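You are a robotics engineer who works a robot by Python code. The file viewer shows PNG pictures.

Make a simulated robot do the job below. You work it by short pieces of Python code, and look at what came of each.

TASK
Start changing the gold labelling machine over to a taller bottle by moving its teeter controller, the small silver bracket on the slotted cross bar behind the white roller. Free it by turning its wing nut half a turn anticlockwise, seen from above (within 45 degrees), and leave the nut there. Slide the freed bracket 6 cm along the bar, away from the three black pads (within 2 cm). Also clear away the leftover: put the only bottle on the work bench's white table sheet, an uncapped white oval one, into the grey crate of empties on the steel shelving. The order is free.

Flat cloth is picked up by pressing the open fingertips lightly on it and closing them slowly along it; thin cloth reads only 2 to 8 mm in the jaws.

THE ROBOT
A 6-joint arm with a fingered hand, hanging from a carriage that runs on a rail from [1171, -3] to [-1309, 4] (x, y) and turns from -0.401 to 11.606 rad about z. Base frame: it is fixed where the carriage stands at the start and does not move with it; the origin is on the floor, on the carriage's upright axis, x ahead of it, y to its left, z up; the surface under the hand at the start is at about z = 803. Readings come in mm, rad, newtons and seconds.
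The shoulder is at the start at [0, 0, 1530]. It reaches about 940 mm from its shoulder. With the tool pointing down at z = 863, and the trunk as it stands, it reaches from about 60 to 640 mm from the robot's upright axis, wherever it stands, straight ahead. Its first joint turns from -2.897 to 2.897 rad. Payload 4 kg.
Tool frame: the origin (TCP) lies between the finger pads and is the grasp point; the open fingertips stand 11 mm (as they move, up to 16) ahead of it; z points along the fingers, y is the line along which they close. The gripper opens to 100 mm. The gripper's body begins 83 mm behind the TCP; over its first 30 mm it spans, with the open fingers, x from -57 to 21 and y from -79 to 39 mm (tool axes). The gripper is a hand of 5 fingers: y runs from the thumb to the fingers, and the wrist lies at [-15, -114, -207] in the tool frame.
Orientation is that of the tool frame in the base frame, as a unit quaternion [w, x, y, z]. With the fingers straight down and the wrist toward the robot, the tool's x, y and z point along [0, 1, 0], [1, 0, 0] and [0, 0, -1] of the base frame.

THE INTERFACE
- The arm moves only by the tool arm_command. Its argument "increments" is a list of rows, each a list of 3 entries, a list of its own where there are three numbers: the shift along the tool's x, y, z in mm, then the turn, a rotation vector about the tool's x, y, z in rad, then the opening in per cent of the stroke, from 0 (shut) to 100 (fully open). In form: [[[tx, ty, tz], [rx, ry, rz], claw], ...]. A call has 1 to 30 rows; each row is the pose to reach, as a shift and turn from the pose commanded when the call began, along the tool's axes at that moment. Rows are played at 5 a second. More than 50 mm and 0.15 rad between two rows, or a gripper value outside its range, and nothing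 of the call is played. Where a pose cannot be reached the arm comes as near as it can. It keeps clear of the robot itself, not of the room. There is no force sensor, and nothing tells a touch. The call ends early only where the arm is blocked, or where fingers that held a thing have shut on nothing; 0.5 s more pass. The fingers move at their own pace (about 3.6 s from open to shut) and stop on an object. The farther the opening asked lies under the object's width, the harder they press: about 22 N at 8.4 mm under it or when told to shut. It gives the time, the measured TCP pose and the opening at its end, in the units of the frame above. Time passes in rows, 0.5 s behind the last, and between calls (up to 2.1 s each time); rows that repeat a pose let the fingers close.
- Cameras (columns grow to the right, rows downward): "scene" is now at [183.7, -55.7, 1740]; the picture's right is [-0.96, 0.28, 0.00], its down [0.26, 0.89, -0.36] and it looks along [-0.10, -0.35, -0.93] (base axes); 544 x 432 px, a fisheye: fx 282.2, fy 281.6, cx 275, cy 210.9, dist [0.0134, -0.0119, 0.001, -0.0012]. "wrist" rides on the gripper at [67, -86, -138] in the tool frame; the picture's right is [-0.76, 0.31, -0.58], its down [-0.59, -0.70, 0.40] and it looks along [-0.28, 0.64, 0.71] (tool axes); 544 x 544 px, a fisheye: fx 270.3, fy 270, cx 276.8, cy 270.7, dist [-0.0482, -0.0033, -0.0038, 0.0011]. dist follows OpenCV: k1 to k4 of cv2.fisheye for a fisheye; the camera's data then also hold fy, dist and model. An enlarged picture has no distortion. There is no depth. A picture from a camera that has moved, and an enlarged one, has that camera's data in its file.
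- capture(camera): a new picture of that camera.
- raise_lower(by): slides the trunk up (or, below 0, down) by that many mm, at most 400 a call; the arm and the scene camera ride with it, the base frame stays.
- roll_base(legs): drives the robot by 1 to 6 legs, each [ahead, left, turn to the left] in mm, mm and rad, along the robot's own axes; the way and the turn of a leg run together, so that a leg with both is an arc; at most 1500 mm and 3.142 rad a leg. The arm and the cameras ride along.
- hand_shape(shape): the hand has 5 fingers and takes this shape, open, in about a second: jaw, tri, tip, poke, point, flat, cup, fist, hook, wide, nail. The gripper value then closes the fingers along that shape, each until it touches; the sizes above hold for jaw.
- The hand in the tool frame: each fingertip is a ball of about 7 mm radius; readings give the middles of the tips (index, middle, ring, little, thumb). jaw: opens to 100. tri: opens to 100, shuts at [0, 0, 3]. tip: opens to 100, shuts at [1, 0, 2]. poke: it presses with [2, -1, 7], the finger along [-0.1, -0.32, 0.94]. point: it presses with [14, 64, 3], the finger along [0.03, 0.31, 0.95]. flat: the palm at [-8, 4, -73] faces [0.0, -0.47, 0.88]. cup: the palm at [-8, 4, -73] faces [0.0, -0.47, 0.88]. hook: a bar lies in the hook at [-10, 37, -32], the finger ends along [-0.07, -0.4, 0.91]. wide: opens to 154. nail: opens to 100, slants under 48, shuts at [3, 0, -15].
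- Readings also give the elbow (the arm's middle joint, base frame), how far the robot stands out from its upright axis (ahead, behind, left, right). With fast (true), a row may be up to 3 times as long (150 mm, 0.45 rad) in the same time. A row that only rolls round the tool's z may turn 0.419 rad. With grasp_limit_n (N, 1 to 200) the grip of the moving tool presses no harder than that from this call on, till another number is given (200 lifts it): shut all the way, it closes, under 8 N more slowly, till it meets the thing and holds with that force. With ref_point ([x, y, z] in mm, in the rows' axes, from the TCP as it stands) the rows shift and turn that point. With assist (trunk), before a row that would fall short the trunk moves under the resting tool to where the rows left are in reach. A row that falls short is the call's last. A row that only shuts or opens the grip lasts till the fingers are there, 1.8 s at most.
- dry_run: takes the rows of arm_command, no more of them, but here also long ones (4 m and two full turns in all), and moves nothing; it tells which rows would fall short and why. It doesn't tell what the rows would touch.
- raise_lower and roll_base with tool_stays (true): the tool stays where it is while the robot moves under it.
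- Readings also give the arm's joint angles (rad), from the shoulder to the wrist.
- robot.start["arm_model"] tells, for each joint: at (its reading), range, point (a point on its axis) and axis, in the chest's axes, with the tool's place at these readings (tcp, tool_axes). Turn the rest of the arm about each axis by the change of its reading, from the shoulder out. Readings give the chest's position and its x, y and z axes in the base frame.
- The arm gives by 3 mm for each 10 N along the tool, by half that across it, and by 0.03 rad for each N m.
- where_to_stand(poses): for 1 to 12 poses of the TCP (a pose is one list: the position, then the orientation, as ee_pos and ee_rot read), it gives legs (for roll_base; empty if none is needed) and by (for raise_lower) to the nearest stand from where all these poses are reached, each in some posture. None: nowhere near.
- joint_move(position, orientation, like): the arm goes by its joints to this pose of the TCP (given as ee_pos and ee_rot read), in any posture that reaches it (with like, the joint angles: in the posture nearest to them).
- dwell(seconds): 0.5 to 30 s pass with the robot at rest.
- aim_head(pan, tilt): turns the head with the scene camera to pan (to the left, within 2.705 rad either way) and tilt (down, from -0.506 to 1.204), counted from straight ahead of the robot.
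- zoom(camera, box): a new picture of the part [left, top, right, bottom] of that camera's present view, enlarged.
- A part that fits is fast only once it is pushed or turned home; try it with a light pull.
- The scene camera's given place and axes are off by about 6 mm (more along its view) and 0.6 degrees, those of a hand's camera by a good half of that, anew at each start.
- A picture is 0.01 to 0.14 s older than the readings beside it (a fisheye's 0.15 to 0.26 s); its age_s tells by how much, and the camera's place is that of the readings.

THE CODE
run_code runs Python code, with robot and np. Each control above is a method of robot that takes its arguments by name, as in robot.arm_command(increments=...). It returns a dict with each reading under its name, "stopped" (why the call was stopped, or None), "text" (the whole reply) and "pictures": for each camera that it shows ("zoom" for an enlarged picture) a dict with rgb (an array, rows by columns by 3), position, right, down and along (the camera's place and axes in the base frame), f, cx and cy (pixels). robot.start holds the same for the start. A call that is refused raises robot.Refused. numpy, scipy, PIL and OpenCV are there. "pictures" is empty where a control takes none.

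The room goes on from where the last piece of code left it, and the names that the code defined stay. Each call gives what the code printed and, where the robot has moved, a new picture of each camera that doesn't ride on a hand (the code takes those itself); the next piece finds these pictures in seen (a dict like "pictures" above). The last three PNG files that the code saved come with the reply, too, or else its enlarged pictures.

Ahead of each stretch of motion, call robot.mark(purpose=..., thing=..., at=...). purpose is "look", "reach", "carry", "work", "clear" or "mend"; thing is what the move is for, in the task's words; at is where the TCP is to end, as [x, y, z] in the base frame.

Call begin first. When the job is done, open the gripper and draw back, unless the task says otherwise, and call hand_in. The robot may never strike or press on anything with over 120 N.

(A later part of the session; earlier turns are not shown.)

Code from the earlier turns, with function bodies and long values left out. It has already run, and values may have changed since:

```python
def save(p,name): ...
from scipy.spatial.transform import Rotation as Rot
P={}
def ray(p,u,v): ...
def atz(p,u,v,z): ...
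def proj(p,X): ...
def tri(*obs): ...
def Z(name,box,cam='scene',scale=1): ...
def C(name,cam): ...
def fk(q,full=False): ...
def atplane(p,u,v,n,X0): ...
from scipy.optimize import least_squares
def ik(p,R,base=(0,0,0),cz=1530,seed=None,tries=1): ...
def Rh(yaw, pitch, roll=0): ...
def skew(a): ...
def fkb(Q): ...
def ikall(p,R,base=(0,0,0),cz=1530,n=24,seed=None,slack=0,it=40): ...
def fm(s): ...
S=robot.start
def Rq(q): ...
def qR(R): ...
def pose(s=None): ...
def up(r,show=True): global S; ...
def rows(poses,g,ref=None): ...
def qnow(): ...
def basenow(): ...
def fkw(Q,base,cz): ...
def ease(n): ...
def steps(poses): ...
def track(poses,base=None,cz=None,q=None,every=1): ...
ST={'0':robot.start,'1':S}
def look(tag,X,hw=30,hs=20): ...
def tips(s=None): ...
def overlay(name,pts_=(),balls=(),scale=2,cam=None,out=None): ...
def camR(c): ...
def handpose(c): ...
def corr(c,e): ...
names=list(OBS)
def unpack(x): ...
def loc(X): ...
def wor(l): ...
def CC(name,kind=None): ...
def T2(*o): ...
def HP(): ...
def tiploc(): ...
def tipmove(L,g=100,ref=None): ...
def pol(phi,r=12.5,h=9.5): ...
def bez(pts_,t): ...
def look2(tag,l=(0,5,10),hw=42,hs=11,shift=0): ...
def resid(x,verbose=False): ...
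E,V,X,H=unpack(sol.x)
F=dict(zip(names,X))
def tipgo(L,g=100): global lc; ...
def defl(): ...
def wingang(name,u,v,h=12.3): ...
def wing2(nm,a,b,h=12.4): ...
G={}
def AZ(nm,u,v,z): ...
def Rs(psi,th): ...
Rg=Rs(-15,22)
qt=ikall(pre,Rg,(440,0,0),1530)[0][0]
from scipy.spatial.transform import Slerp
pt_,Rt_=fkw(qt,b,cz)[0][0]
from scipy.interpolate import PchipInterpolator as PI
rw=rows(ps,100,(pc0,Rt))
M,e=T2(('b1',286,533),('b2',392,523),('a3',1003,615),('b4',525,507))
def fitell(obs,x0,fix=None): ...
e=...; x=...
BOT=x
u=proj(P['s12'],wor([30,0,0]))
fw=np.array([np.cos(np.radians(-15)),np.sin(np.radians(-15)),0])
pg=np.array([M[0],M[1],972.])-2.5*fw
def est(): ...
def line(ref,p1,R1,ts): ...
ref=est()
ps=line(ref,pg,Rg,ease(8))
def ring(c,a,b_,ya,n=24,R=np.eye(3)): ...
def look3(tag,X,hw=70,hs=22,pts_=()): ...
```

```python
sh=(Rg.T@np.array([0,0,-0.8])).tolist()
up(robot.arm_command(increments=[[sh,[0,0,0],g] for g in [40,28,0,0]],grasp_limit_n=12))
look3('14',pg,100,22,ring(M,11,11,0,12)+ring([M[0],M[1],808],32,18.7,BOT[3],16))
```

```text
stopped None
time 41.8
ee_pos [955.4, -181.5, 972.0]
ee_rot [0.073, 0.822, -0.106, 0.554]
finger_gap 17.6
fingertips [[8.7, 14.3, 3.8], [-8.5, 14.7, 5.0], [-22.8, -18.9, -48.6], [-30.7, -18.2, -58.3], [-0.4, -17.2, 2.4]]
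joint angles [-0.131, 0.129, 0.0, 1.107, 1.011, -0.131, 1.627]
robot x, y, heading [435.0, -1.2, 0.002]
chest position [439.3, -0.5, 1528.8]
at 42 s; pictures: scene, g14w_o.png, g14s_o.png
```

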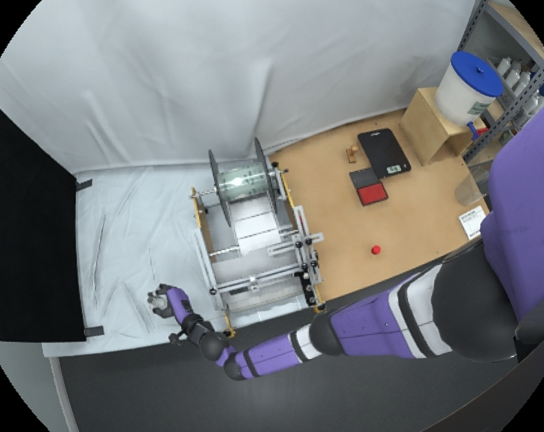

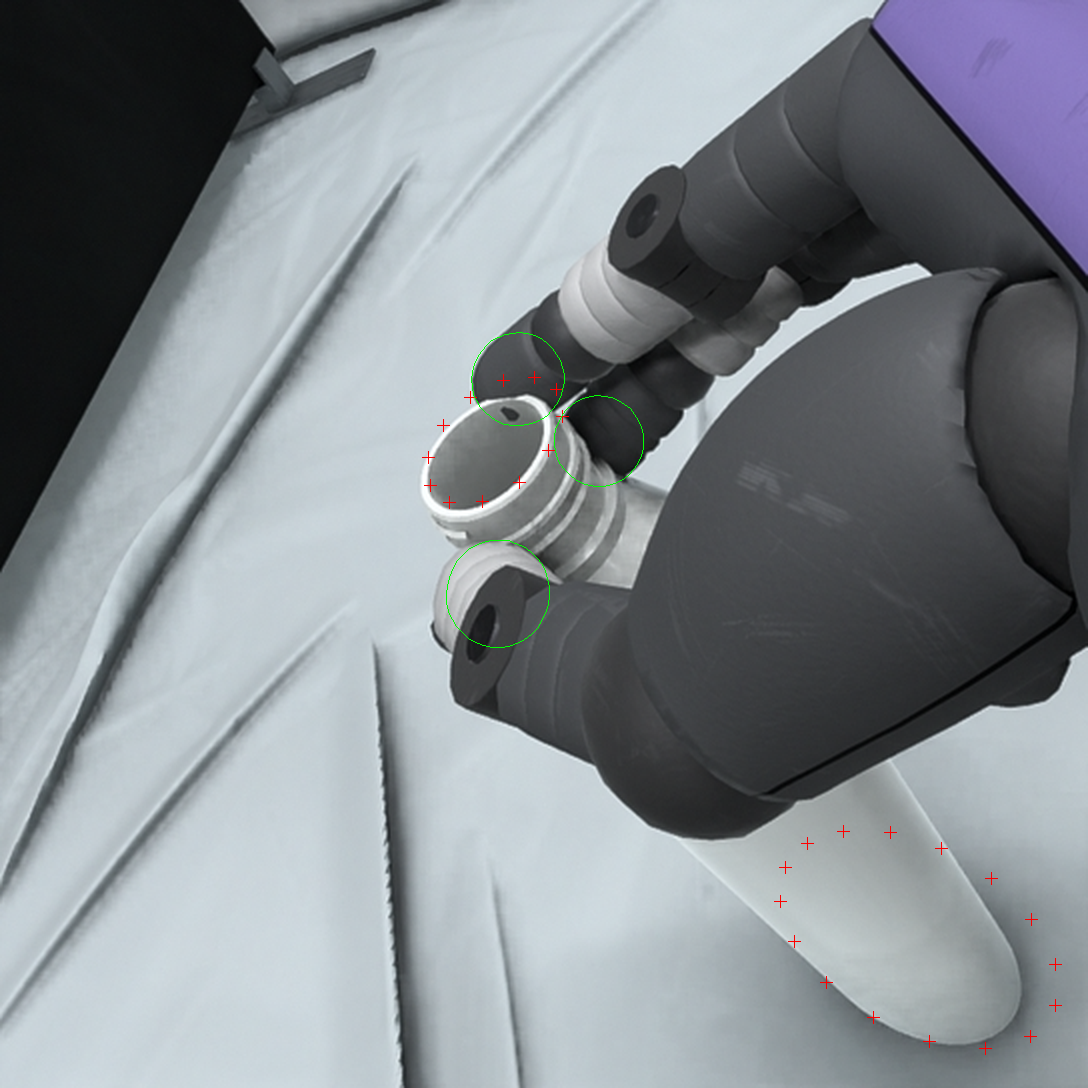

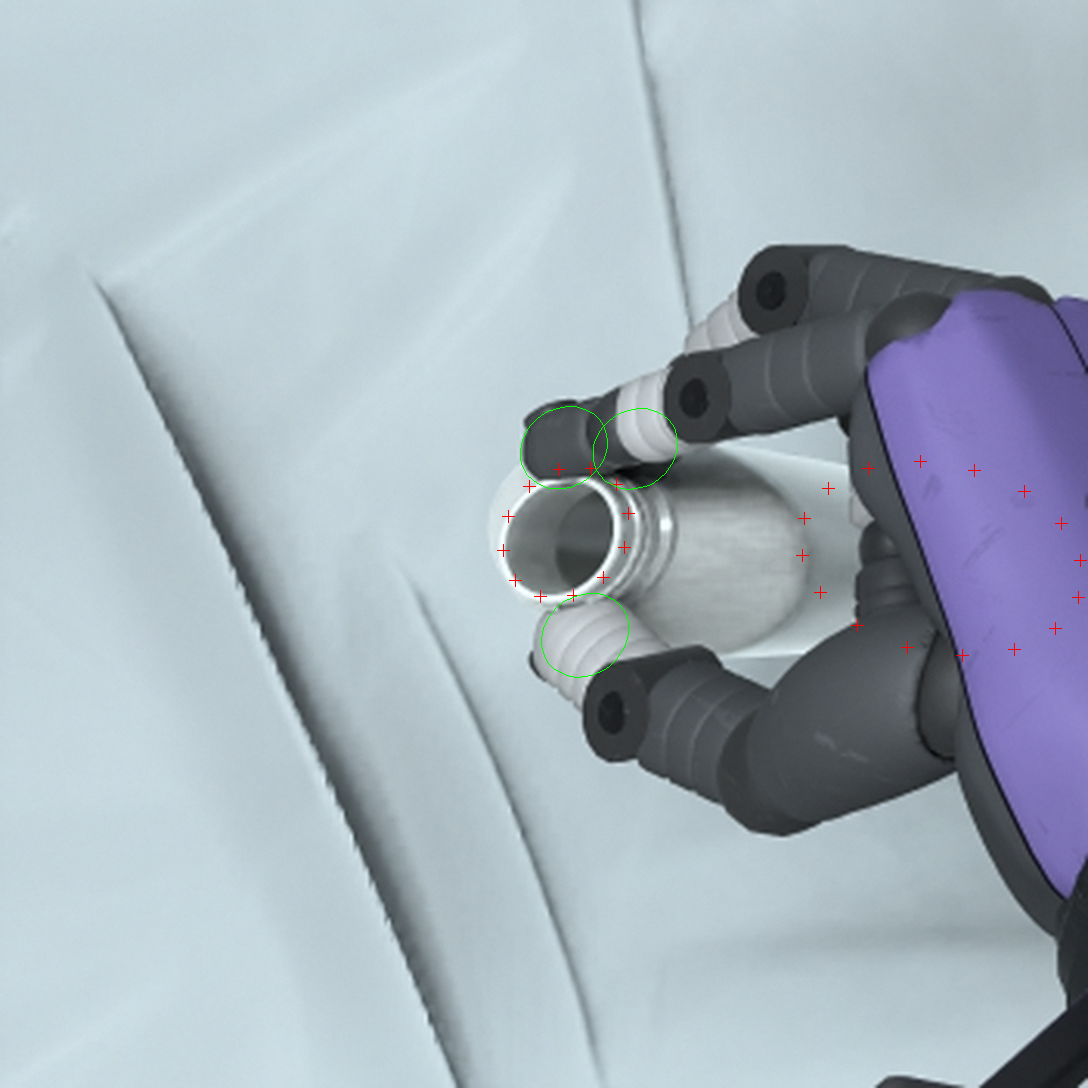

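```python
pG,RG=est();ST['grasp']=S
robot.mark(purpose='carry',thing='uncapped white oval bottle',at=[-838,-460,1133])
up(robot.raise_lower(by=113))
def rawC(n): return corr(P[n],E[n[0]])
k=tri((rawC('s0'),375.5,76),(rawC('s11'),402.5,98),(rawC('s12'),466,90));print('container knob',k)
print('lid rim',[atz(rawC('s0'),u,v,k[0][2]-20).round() for u,v in [(380,108),(335,72),(411,88)]])
Rp=Rs(-79,22)
for bx in [-560,-620,-680,-740]:
    print(bx,*[fm(ikall(p,Rp,(bx,1,0),1642))[:1] for p in [[-825,-310,1262],[-838,-460,1255],[-838,-460,1133]]])
look3('15',pose()[0],100,22)
```

```text
stopped None
time 43.7
ee_pos [956.1, -181.4, 1083.6]
ee_rot [0.073, 0.822, -0.106, 0.554]
finger_gap 17.4
fingertips [[9.1, 15.1, 4.0], [-8.5, 14.7, 5.0], [-23.4, -20.2, -56.0], [-32.1, -17.2, -62.0], [0.8, -18.0, 3.3]]
joint angles [-0.129, 0.133, 0.0, 1.1, 1.011, -0.129, 1.63]
robot x, y, heading [435.0, -1.2, 0.002]
chest position [440.5, -0.7, 1642.4]
container knob (array([-226.396, -526.025, 1260.457]), [3.1, 2.2, 5.2])
lid rim [array([-193., -429., 1240.]), array([-134., -576., 1240.]), array([-327., -482., 1240.])]
-560 [] [([2.34, -0.11, 1.95, -0.31, -0.56, 1.42], 0.52, 59)] [([2.33, -0.1, 1.57, -0.26, -0.2, 1.3], 0.54, 72)]
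-620 [] [([2.12, -0.21, 2.04, -0.06, -0.56, 1.35], 0.52, 51)] [([2.11, -0.2, 1.66, -0.05, -0.19, 1.33], 0.75, 63)]
-680 [([2.5, -0.69, 2.36, -0.45, -0.39, 1.38], 0.21, 16)] [([1.82, -0.28, 2.1, 0.27, -0.54, 1.26], 0.47, 47)] [([1.83, -0.26, 1.71, 0.22, -0.18, 1.36], 0.86, 57)]
-740 [([0.77, -0.71, 2.38, 1.32, -0.33, 1.23], 0.14, 22)] [([1.47, -0.29, 2.12, 0.65, -0.51, 1.17], 0.45, 49)] [([1.5, -0.28, 1.72, 0.54, -0.19, 1.4], 0.85, 58)]
at 44 s; pictures: scene, g15w_o.png, g15s_o.png
```

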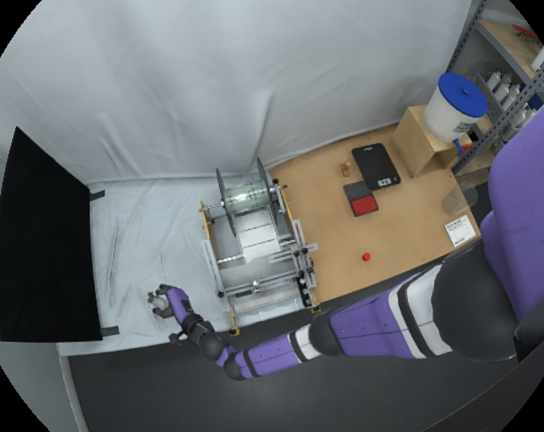

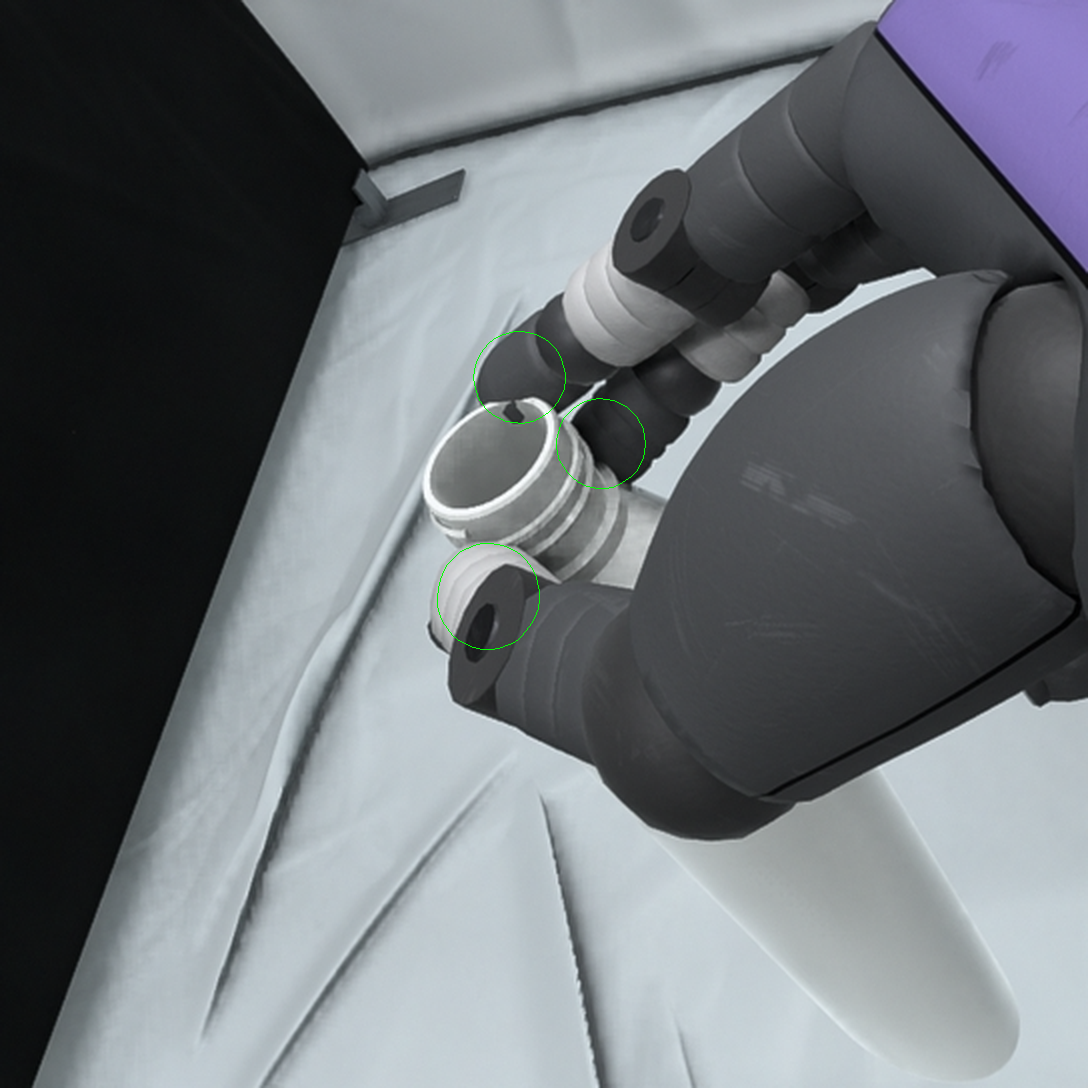

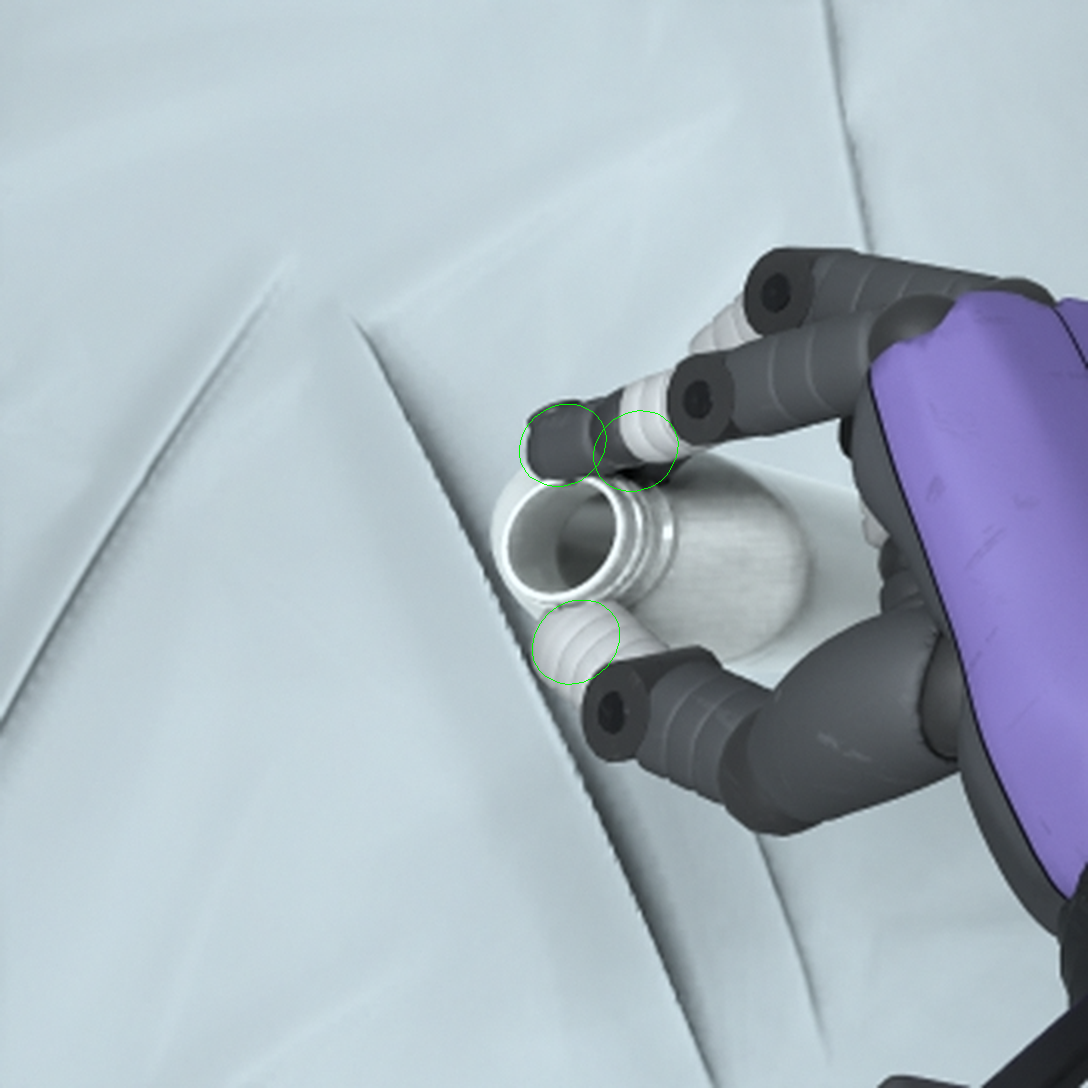

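```python
for bx in [-740,-780,-820,-860,-920]:
    print(bx)
    for p,psi in [([bx+440,-230,1255],-18),([bx+250,-340,1258],-35),([bx+100,-375,1258],-48),([-810,-400,1258],-62),([-838,-460,1255],-72),([-838,-460,1255],-79),([-838,-460,1133],-79)]:
        print('   ',p,psi,fm(ikall(p,Rs(psi,22),(bx,2,0),1642))[:2])
```

```text
-740
    [-300, -230, 1255] -18 [([-0.03, -0.09, 1.97, 1.13, -0.45, 1.04], 0.33, 72)]
    [-490, -340, 1258] -35 [([0.4, -0.37, 2.2, 0.98, -0.46, 1.11], 0.37, 49)]
    [-640, -375, 1258] -48 [([0.97, -0.54, 2.29, 0.59, -0.45, 1.23], 0.28, 29)]
    [-810, -400, 1258] -62 [([2.03, -0.49, 2.25, -0.29, -0.49, 1.39], 0.31, 33)]
    [-838, -460, 1255] -72 [([1.69, -0.32, 2.13, 0.28, -0.54, 1.26], 0.43, 44)]
    [-838, -460, 1255] -79 [([1.47, -0.28, 2.11, 0.65, -0.51, 1.17], 0.45, 49)]
    [-838, -460, 1133] -79 [([1.5, -0.28, 1.72, 0.54, -0.19, 1.4], 0.85, 58)]
-780
    [-340, -230, 1255] -18 [([-0.03, -0.09, 1.97, 1.13, -0.45, 1.04], 0.33, 72)]
    [-530, -340, 1258] -35 [([0.4, -0.37, 2.2, 0.98, -0.46, 1.11], 0.37, 49)]
    [-680, -375, 1258] -48 [([0.97, -0.54, 2.29, 0.59, -0.45, 1.23], 0.28, 29)]
    [-810, -400, 1258] -62 [([1.63, -0.52, 2.27, 0.14, -0.48, 1.31], 0.3, 29)]
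    [-838, -460, 1255] -72 [([1.44, -0.32, 2.14, 0.55, -0.52, 1.2], 0.43, 46)]
    [-838, -460, 1255] -79 [([1.25, -0.26, 2.1, 0.89, -0.49, 1.11], 0.46, 55)]
    [-838, -460, 1133] -79 [([1.29, -0.26, 1.7, 0.75, -0.21, 1.43], 0.71, 63)]
-820
    [-380, -230, 1255] -18 [([-0.03, -0.09, 1.97, 1.13, -0.45, 1.04], 0.33, 72)]
    [-570, -340, 1258] -35 [([0.4, -0.37, 2.2, 0.98, -0.46, 1.11], 0.37, 49)]
    [-720, -375, 1258] -48 [([0.97, -0.54, 2.29, 0.59, -0.45, 1.23], 0.28, 29)]
    [-810, -400, 1258] -62 [([1.21, -0.5, 2.27, 0.59, -0.46, 1.22], 0.3, 33)]
    [-838, -460, 1255] -72 [([1.21, -0.29, 2.12, 0.81, -0.49, 1.13], 0.44, 51)]
    [-838, -460, 1255] -79 [([1.07, -0.21, 2.08, 1.1, -0.45, 1.06], 0.37, 63)]
    [-838, -460, 1133] -79 [([1.09, -0.22, 1.66, 0.94, -0.23, 1.44], 0.53, 71), ([-1.49, -1.15, 1.6, 1.3, -1.98, -2.96], 0.0, 38)]
-860
    [-420, -230, 1255] -18 [([-0.03, -0.09, 1.97, 1.13, -0.45, 1.04], 0.33, 72)]
    [-610, -340, 1258] -35 [([0.4, -0.37, 2.2, 0.98, -0.46, 1.11], 0.37, 49)]
    [-760, -375, 1258] -48 [([0.97, -0.54, 2.29, 0.59, -0.45, 1.23], 0.28, 29)]
    [-810, -400, 1258] -62 [([0.9, -0.44, 2.24, 0.94, -0.45, 1.14], 0.32, 43)]
    [-838, -460, 1255] -72 [([1.02, -0.23, 2.09, 1.02, -0.47, 1.08], 0.45, 59)]
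    [-838, -460, 1255] -79 [([0.91, -0.15, 2.03, 1.26, -0.42, 1.02], 0.2, 72)]
    [-838, -460, 1133] -79 [([0.93, -0.16, 1.61, 1.1, -0.25, 1.45], 0.37, 79), ([-2.24, -1.14, 1.54, -1.43, -0.49, 0.06], 0.02, 93)]
-920
    [-480, -230, 1255] -18 [([-0.03, -0.09, 1.97, 1.13, -0.45, 1.04], 0.33, 72)]
    [-670, -340, 1258] -35 [([0.4, -0.37, 2.2, 0.98, -0.46, 1.11], 0.37, 49)]
    [-820, -375, 1258] -48 [([0.97, -0.54, 2.29, 0.59, -0.45, 1.23], 0.28, 29)]
    [-810, -400, 1258] -62 [([0.61, -0.31, 2.18, 1.26, -0.41, 1.03], 0.21, 61)]
    [-838, -460, 1255] -72 [([0.8, -0.13, 2.02, 1.25, -0.42, 1.02], 0.21, 73)]
    [-838, -460, 1255] -79 [([0.74, -0.04, 1.94, 1.44, -0.37, 0.99], 0.03, 85)]
    [-838, -460, 1133] -79 [([0.75, -0.05, 1.49, 1.28, -0.27, 1.46], 0.19, 83)]
at 44 s; pictures: none, as the robot has not moved
```

```python
ref=est();p1=np.array([860,-230,1257.]);R1=Rs(-20,22)
ts=ease(9);ps=line(ref,p1,R1,ts)
ps=[(bez([ref[0],ref[0]+[-10,-5,120],p1],t),R) for t,(p,R) in zip(ts,ps)]
print(steps(ps));track(ps,every=4)
up(robot.arm_command(increments=rows(ps,0,ref)))
if S['stopped'] is None and S['finger_gap']>12 and S['ee_pos'][2]>1245:
    up(robot.roll_base(legs=[[-1230,0,0]]))
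    P['s16']=robot.capture(camera='scene')['pictures']['scene']
    u=proj(P['s16'],[-838,-490,1080]);print(u);Z('c5',[u[0]-60,u[1]-60,u[0]+60,u[1]+60],scale=2)
    look3('16',pose()[0]+[0,0,-25],110,30)
```

```text
(np.float64(35.424275631812705), 0.015880702522886193)
0 [ 955. -181. 1091.] [([-0.13, 0.14, 1.12, 1.02, -0.14, 1.61], 0.45, 66)]
4 [ 918. -200. 1202.] [([-0.13, 0.01, 1.67, 1.16, -0.35, 1.23], 0.31, 90)]
8 [ 860. -230. 1257.] [([-0.07, -0.1, 1.99, 1.22, -0.43, 1.02], 0.25, 73)]
stopped None
time 46.0
ee_pos [860.0, -229.1, 1258.5]
ee_rot [0.095, 0.816, -0.146, 0.551]
finger_gap 16.1
fingertips [[8.3, 13.8, 4.2], [-8.9, 14.8, 4.4], [-22.4, -18.6, -54.9], [-32.1, -17.2, -62.0], [0.8, -18.0, 3.3]]
joint angles [-0.066, -0.113, 0.0, 2.009, 1.22, -0.438, 1.014]
robot x, y, heading [435.0, -1.2, 0.002]
chest position [440.5, -0.7, 1642.4]
stopped None
time 52.2
ee_pos [-373.5, -228.7, 1257.4]
ee_rot [0.097, 0.815, -0.149, 0.551]
finger_gap 16.2
fingertips [[8.3, 13.8, 4.2], [-8.9, 14.8, 4.4], [-22.4, -18.6, -54.9], [-32.1, -17.2, -62.0], [1.0, -17.6, 3.5]]
joint angles [-0.066, -0.113, 0.0, 2.009, 1.22, -0.438, 1.016]
robot x, y, heading [-795.6, -1.6, -0.002]
chest position [-793.6, 3.0, 1642.7]
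[305.045 158.088]
at 52 s; pictures: scene, c5.png, g16w_o.png, g16s_o.png
```

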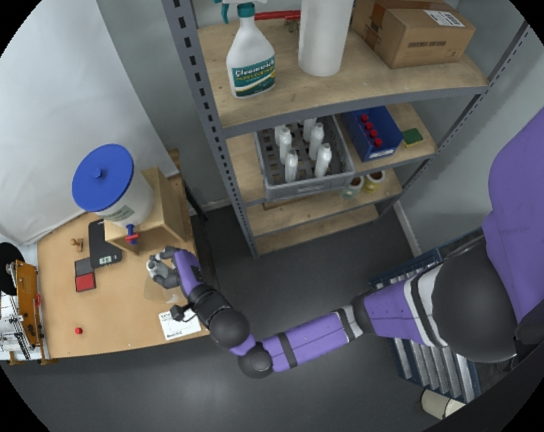

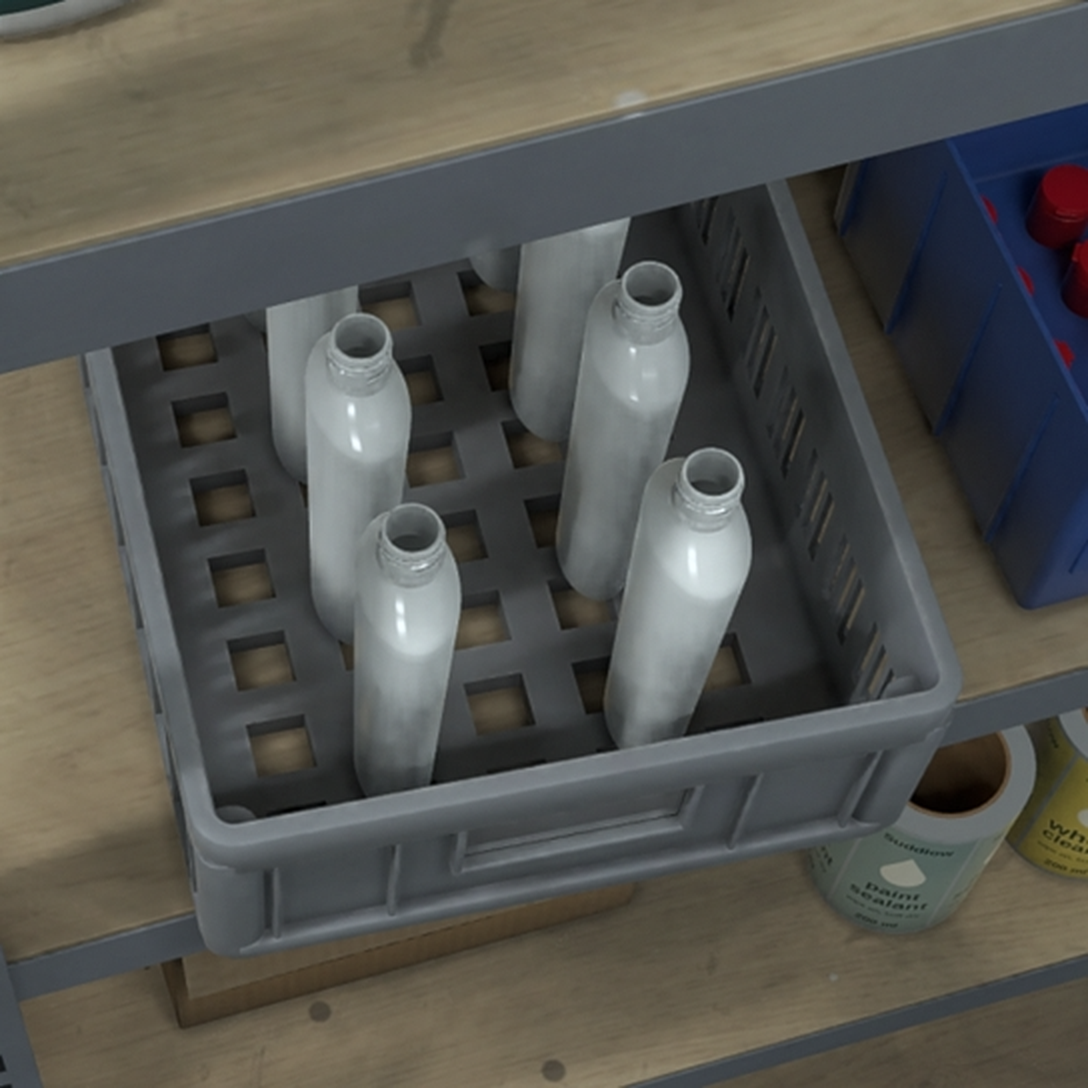

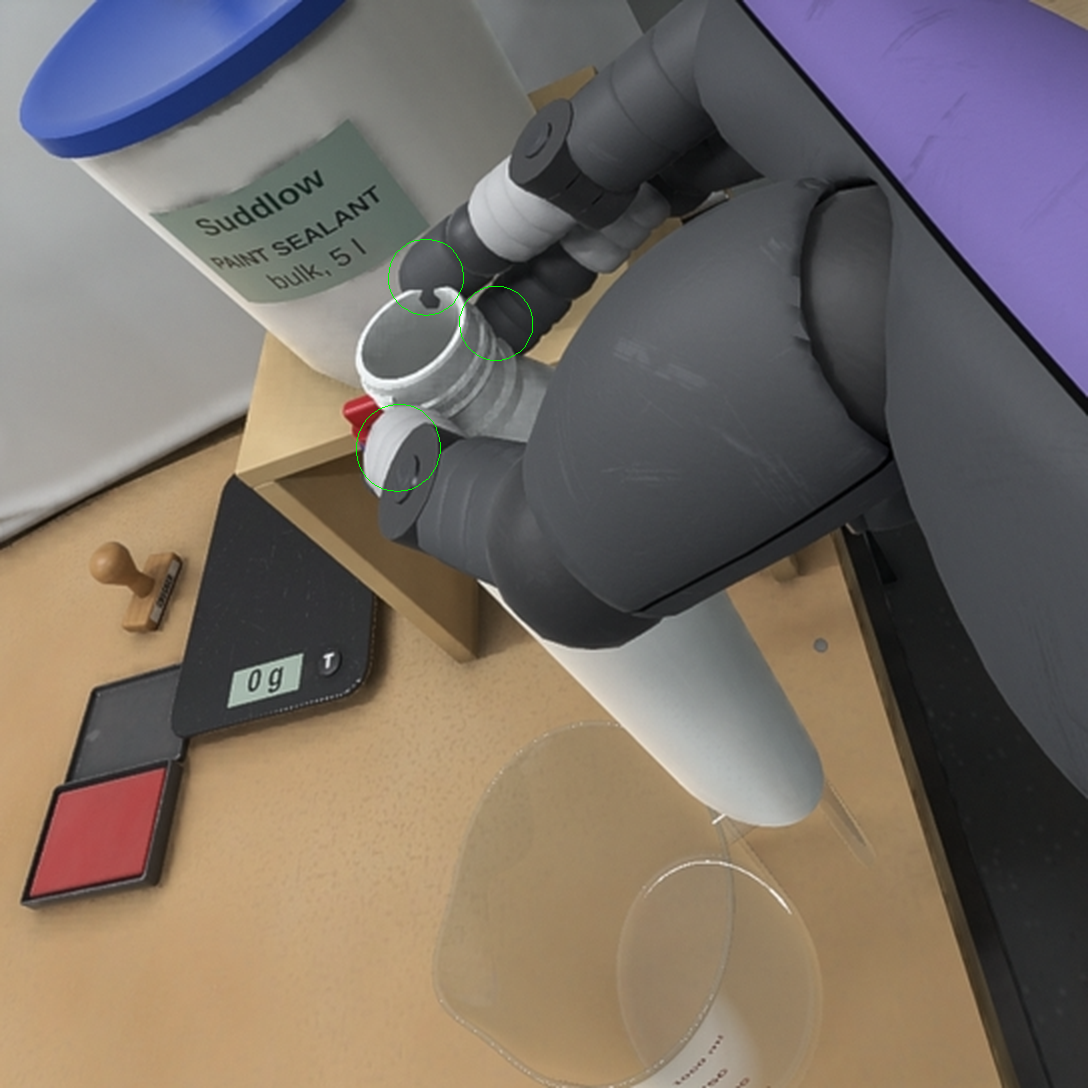

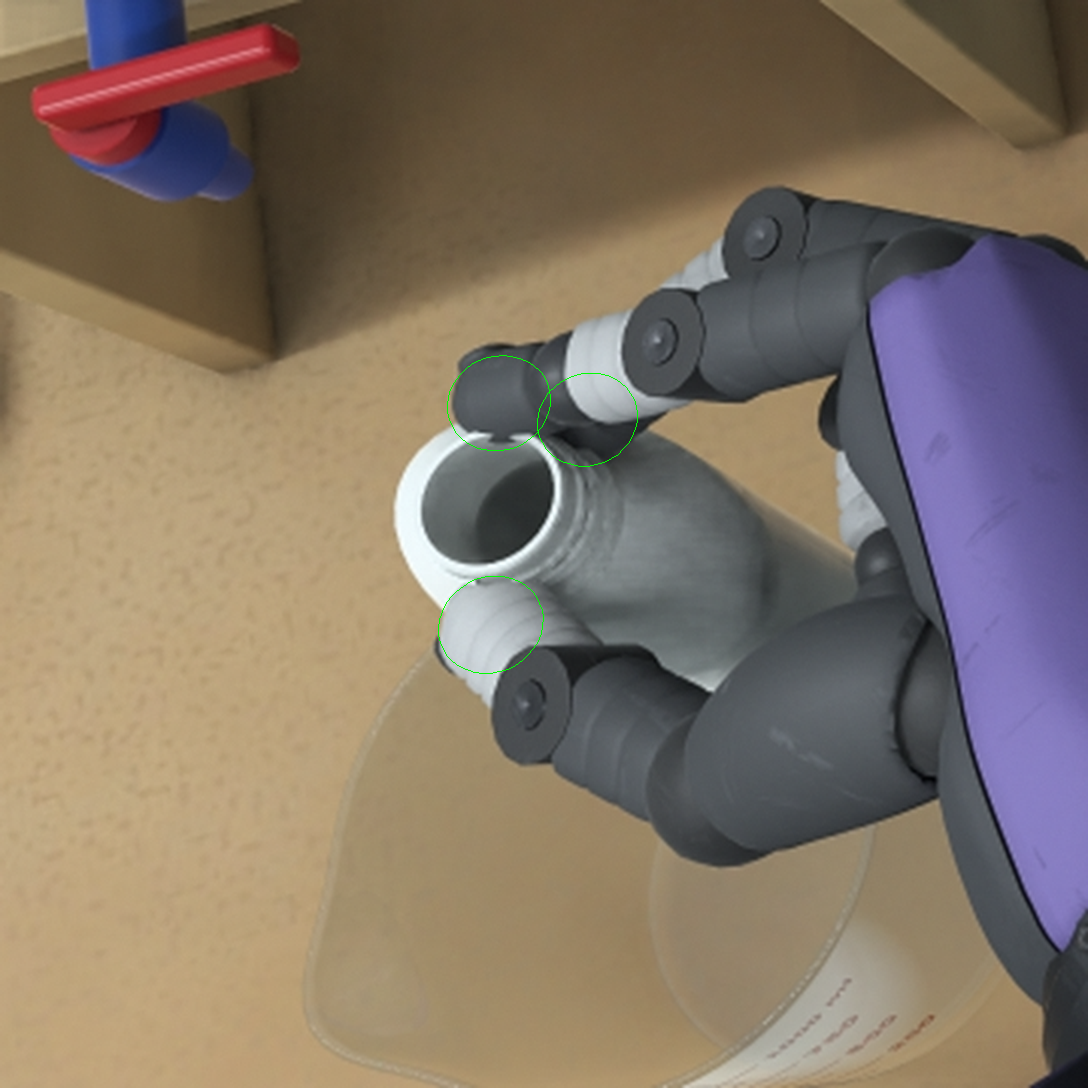

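```python
for nm,o in {
'b front L':[('c1',535,624),('c3',462,618),('c4',478,656),('c5',413,528)],
'b front R':[('c1',678,598),('c3',591,595),('c4',597,634),('c5',713,472)],
'b 2nd R':[('c1',607,516),('c3',533,517),('c4',539,563),('c5',652,284)],
'rim FL inner':[('c1',383,790),('c3',337,762),('c4',355,792),('c5',224,822)],
'rim FR inner':[('c1',722,727),('c3',641,704),('c4',636,738),('c5',936,686)],
'upper edge spot':[('c1',1068,260),('c3',873,348),('c4',906,393),('c5',631,100)]}.items():
    G[nm],e=T2(*o);print(nm,G[nm].round(1),e)
zt=np.mean([G[k][2] for k in ['b front L','b front R','b 2nd R']]);G['b 2nd L']=AZ('c5',361,336,zt);print(G['b 2nd L'])
zr=(G['rim FL inner'][2]+G['rim FR inner'][2])/2
print('rim inner',AZ('c5',300,812,zr),AZ('c5',560,762,zr),AZ('c5',860,703,zr),'outer',AZ('c5',565,785,zr))
print('holes',[AZ('c5',u,v,zt-180).round() for u,v in [(500,703),(478,620),(455,538),(283,745)]])
print('beam',atplane(CC('c5'),560/2,235/2,[0,1,0],AZ('c5',560,123,G['upper edge spot'][2])))
from scipy.spatial import ConvexHull
tt=np.linspace(0,2*np.pi,72,endpoint=False)
def body(sh):
    a1,b1,a2,b2=sh
    return np.vstack([np.c_[a*np.cos(tt),b_*np.sin(tt),0*tt+z] for a,b_,z in [(a1,b1,-36),(a2,b2,-176),(a2-3,b2-3,-180),(11,11,-20)]])
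def sil(c,Xs,uvs):
    d=Xs-c['position'];z=d@c['along'];U=np.c_[c['cx']+c['f']*(d@c['right'])/z,c['cy']+c['f']*(d@c['down'])/z]*2+.5
    eq=ConvexHull(U).equations;return list((np.array(uvs)@eq[:,:2].T+eq[:,2]).max(1))
so={'g13w':[(762,888),(830,951),(900,1005),(965,1025),(1010,1008),(1029,970),(1010,910),(965,842),(922,775),(471,575),(500,640)],
'g13s':[(491,520),(530,460),(620,425),(780,447),(690,653),(800,649),(570,625)],
'b5':[(400,445),(560,570),(660,623),(711,580),(640,452),(520,315)],
'b2':[(600,429),(800,422),(886,483),(820,537),(650,566),(490,591)]}
def r1(x):
    o=[]
    for k,uv in so.items(): o+=sil(CC(k),Rot.from_euler('z',x[4]).apply(body(x[:4]))+M+(np.r_[x[5:8]] if k=='g13w' else 0),uv)
    o+=list(proj(CC('g13w'),M+x[5:8])*2+.5-[503,440])+list(x[5:8]*2)
    return o
s=least_squares(r1,[31,18.7,28,17,-.54,0,0,0]);print(s.x,np.round(s.fun,1));SH=s.x[:4]
so2={'g16w':[(480,583),(545,648),(620,720),(700,798),(740,821),(780,826),(812,810),(823,780),(808,733),(770,666),(728,595)],
'g16s':[(394,512),(408,465),(440,434),(405,560),(435,603),(670,445),(760,497),(850,550)]}
p16,R16=HP()
def r2(x):
    Rb=Rot.from_rotvec([x[3],x[4],0])*Rot.from_euler('z',x[5]);o=[]
    for k,uv in so2.items(): o+=sil(CC(k),Rb.apply(body(SH))+x[:3]+(x[6:9] if k[-1]=='s' else 0),uv)
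    o+=list(proj(CC('g16w'),x[:3])*2+.5-[411,337])+list(proj(CC('g16s'),x[:3]+x[6:9])*2+.5-[488,502])+list(x[6:9]*2)
    return o
s=least_squares(r2,np.r_[p16+[2,0,11],0,0,-.63,0,0,0]);print(s.x[:3]-p16,np.degrees(s.x[3:6]),s.x[6:],np.round(s.fun,1))
Rb=(Rot.from_rotvec([s.x[3],s.x[4],0])*Rot.from_euler('z',s.x[5])).as_matrix()
mT=R16.T@(s.x[:3]-p16);RbT=R16.T@Rb
```

```text
b front L [-786.8 -487.5 1141.9] [0.4, 0.6, 0.1, 0.7]
b front R [-896.1 -478.1 1142.6] [0.6, 0.1, 0.3, 0.8]
b 2nd R [-903.6 -562.1 1142.1] [0.8, 0.4, 0.3, 1.0]
rim FL inner [-698.5 -431.1 1068.9] [2.1, 1.0, 0.8, 0.8]
rim FR inner [-973.1 -408.8 1068.3] [1.3, 0.4, 0.4, 1.9]
upper edge spot [-823.9 -454.8 1372.2] [0.3, 0.5, 0.1, 0.7]
[-793.69  -570.203 1142.209]
rim inner [-726.694 -426.01  1068.616] [-825.918 -417.58  1068.616] [-942.451 -408.217 1068.616] outer [-824.536 -407.953 1068.616]
holes [array([-840., -501.,  962.]), array([-844., -543.,  962.]), array([-847., -585.,  962.]), array([-745., -509.,  962.])]
beam [-808.93  -452.2   1327.288]
[31.888 18.754 27.398 15.816 -0.535  0.825 -1.109 -2.206] [ -2.1  -2.9   0.6   5.2  -1.4  -4.8  -0.9  -1.6  -1.2   0.2  -2.4   1.7  -4.    1.5   1.7   0.3   1.1  -0.2 -10.5  -7.8  -0.4   2.7  10.5  10.3
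   1.1   0.5   4.    1.9   0.8   1.5  -2.7  -0.2   1.7  -2.2  -4.4]
[4.2   0.657 8.173] [  0.64   -2.363 -38.24 ] [ 0.65  -0.872  0.8  ] [-0.  -0.3 -2.8 -0.4  3.5  3.2 -1.4 -3.1 -0.6  0.9  0.9 -0.2 -0.4 -0.2  0.8  1.4 -1.1  1.4  3.7 -1.4  0.7  1.4 -0.7  1.3 -1.7  1.6]
at 52 s; pictures: none, as the robot has not moved
```

```python
Rp=Rot.from_euler('z',-105,degrees=True).as_matrix()@RbT.T
spot=np.array([-839.8,-463.]);pf=np.r_[spot,zt]-Rp@mT;print(pf,np.degrees(np.arctan2(Rp[1,2],Rp[0,2])))
ref=est()
W=np.array([ref[0],[-540,-335,1260],[-700,-380,1262],[-798,-400,1262],[-831,-425,1260],[pf[0],pf[1],1255]])
fr=np.array([0,.24,.5,.76,.92,1]);sw=np.r_[0,np.cumsum(np.linalg.norm(np.diff(W,axis=0),axis=1)*[1,1,1.4,2,2])];sw/=sw[-1]
ts=ease(28);ts=.65*ts+.35*np.arange(1,29)/28
pp=PI(sw,W)(ts);ff=np.clip(PI(sw,fr)(ts),0,1);RR=Slerp([0,1],Rot.from_matrix([ref[1],Rp]))(ff).as_matrix()
ps=list(zip(pp,RR));print(steps(ps));q=track(ps,every=3);track([(pf,Rp)],*basenow(),q)
rw=rows(ps,0,ref);d=robot.dry_run(increments=rw);print(d['text'])
```

```text
[-842.275 -459.129 1134.223] -87.57867287498112
(np.float64(33.4931642981422), 0.06711574022632374)
0 [-382. -235. 1258.] [([-0.07, -0.12, 2.01, 1.23, -0.43, 1.02], 0.24, 72)]
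3 [-417. -264. 1258.] [([0.02, -0.18, 2.07, 1.21, -0.44, 1.02], 0.26, 67)]
6 [-473. -302. 1259.] [([0.14, -0.25, 2.14, 1.17, -0.45, 1.03], 0.3, 61)]
9 [-546. -337. 1260.] [([0.31, -0.34, 2.21, 1.12, -0.46, 1.05], 0.35, 53)]
12 [-639. -366. 1262.] [([0.55, -0.45, 2.27, 1.03, -0.46, 1.09], 0.29, 43)]
15 [-724. -385. 1262.] [([0.8, -0.48, 2.29, 0.96, -0.46, 1.11], 0.27, 38)]
18 [-788. -397. 1262.] [([0.92, -0.44, 2.28, 1.06, -0.46, 1.07], 0.29, 43)]
21 [-824. -417. 1261.] [([0.97, -0.32, 2.21, 1.22, -0.45, 0.99], 0.25, 57)]
24 [-838. -440. 1258.] [([1.02, -0.21, 2.12, 1.28, -0.44, 0.96], 0.19, 66)]
27 [-842. -459. 1255.] [([1.06, -0.15, 2.05, 1.28, -0.43, 0.96], 0.18, 71)]
0 [-842. -459. 1134.] [([1.07, -0.17, 1.63, 1.11, -0.27, 1.4], 0.36, 80)]
every row is in reach
fingertips at the last pose, as now bent (base frame): [[-855.0, -467.0, 1263.0], [-857.0, -460.0, 1248.0], [-826.0, -399.0, 1259.0], [-828.0, -389.0, 1253.0], [-824.0, -461.0, 1255.0]]
at 52 s; pictures: scene
```

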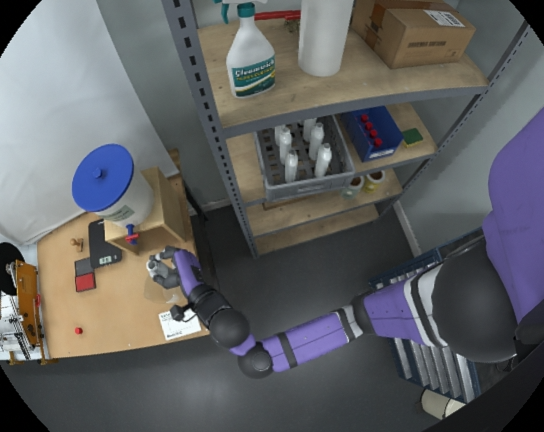

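```python
robot.mark(purpose='carry',thing='uncapped white oval bottle',at=pf.round().tolist())
up(robot.arm_command(increments=rw))
def botpts():
    p,R=HP();m=p+R@mT;Rb=R@RbT;return ring(m,11,11,0,8,Rb)+ring(m+Rb@[0,0,-176],SH[2],SH[3],0,16,Rb)
look3('17',pose()[0]+[0,0,-70],130,50,botpts()+[G['b front L'],G['b front R'],G['b 2nd L'],G['b 2nd R'],G['rim FL inner'],G['rim FR inner']])
```

```text
stopped None
time 58.1
ee_pos [-843.7, -459.5, 1257.0]
ee_rot [0.379, 0.613, -0.574, 0.389]
finger_gap 16.6
fingertips [[7.9, 13.0, 4.0], [-9.5, 13.8, 3.8], [-22.4, -18.6, -54.9], [-32.1, -17.2, -62.0], [-0.1, -19.1, 3.1]]
joint angles [1.079, -0.14, 0.0, 2.051, 1.262, -0.447, 0.949]
robot x, y, heading [-795.7, -1.6, -0.002]
chest position [-793.8, 3.0, 1642.7]
at 58 s; pictures: scene, g17w_o.png, g17s_o.png
```

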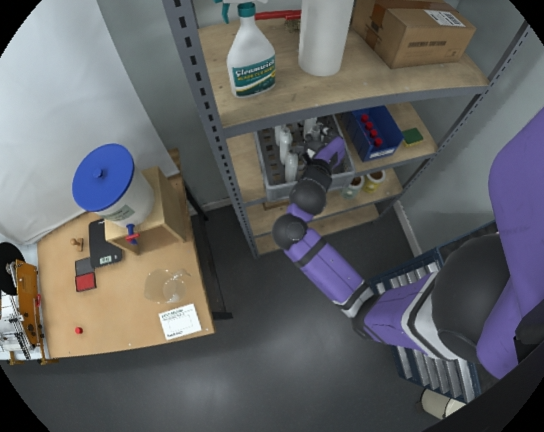

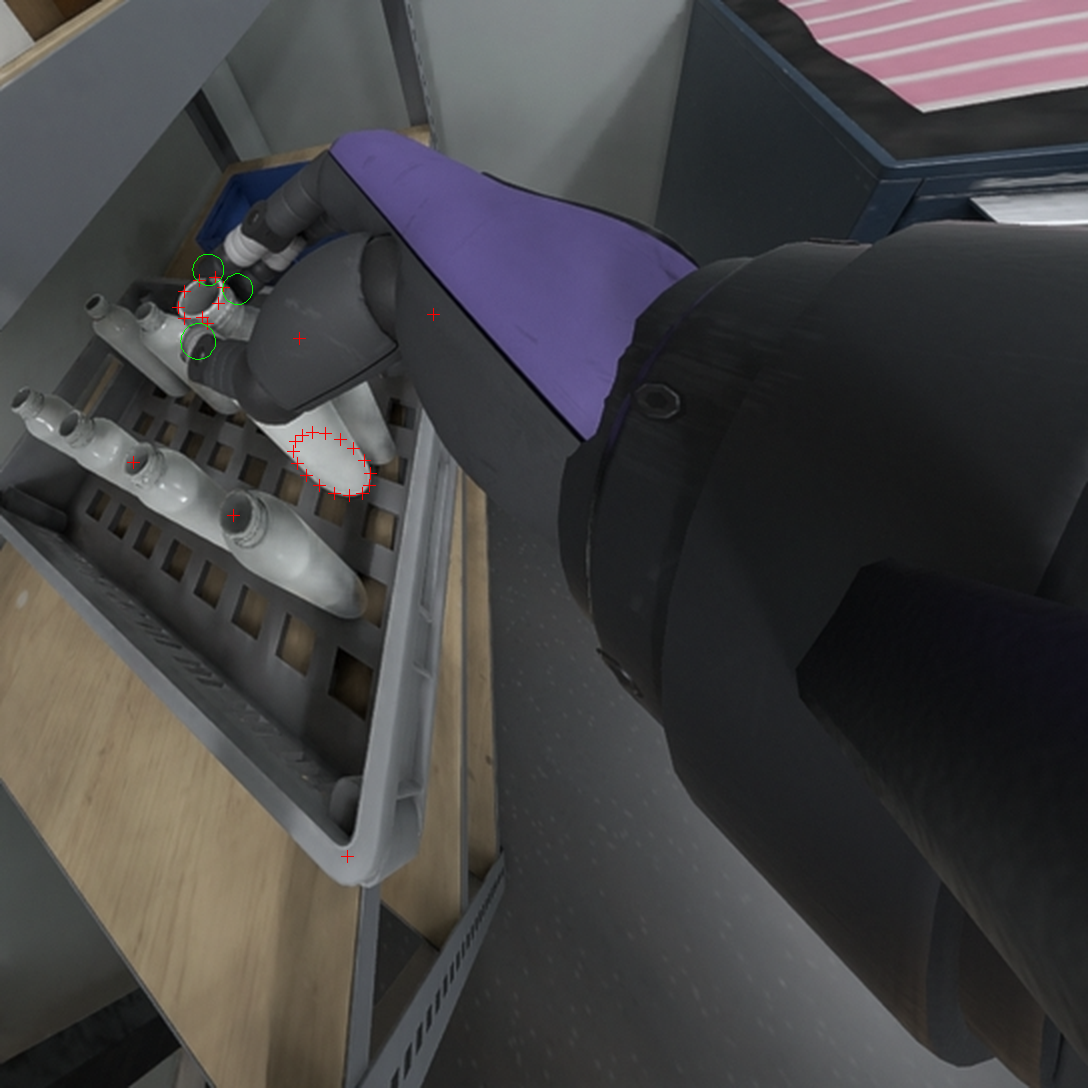

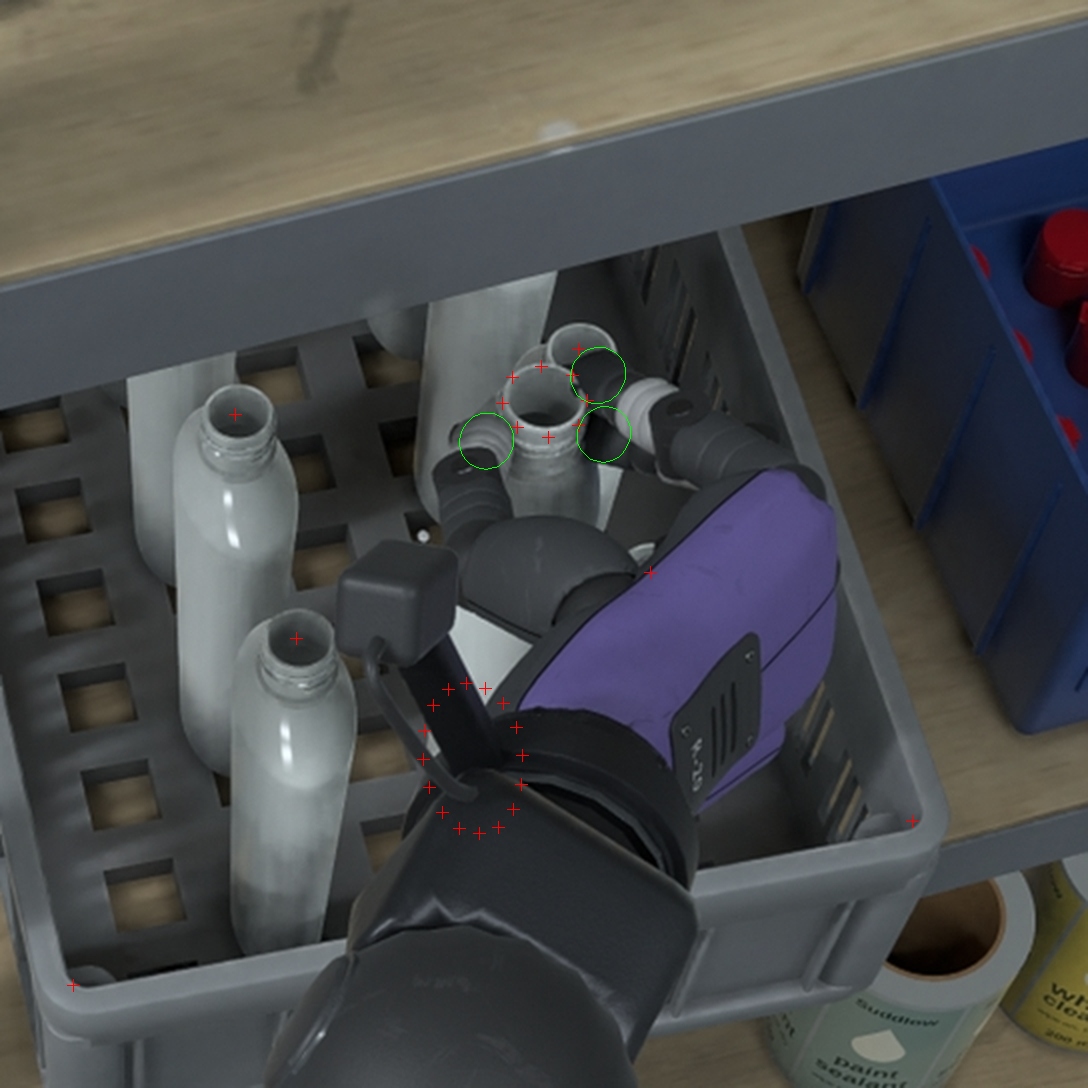

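```python
a=T2(('g17w',238,512),('g17s',301,637),('c1',535,624));b_=T2(('g17w',138,461),('g17s',240,412));print(a,b_)
ref=est();print(ref[0],np.degrees(Rot.from_matrix(ref[1]@Rp.T).as_rotvec()))
pf2=pf+[-0.7,0,-0.5]
ps=line(ref,pf2,Rp,ease(12))
up(robot.arm_command(increments=rows(ps,0,ref)))
NB=[G['b front L'],G['b front R'],G['b 2nd L'],G['b 2nd R']]
look3('18',pose()[0]+[0,0,-30],125,36,botpts()+NB)
```

```text
(array([-788.88 , -487.707, 1140.739]), [1.2, 0.6, 0.6]) (array([-797.601, -578.254, 1130.998]), [0.6, 0.6])
[-843.069 -459.129 1256.407] [0.213 0.025 0.196]
stopped None
time 60.8
ee_pos [-842.1, -460.8, 1134.4]
ee_rot [0.382, 0.611, -0.574, 0.389]
finger_gap 16.6
fingertips [[7.9, 13.0, 4.0], [-8.3, 13.9, 3.3], [-22.4, -18.6, -54.9], [-32.1, -17.2, -62.0], [0.8, -18.9, 3.0]]
joint angles [1.098, -0.159, 0.0, 1.62, 1.089, -0.265, 1.396]
robot x, y, heading [-795.7, -1.6, -0.002]
chest position [-793.8, 3.0, 1642.7]
at 61 s; pictures: scene, g18w_o.png, g18s_o.png
```

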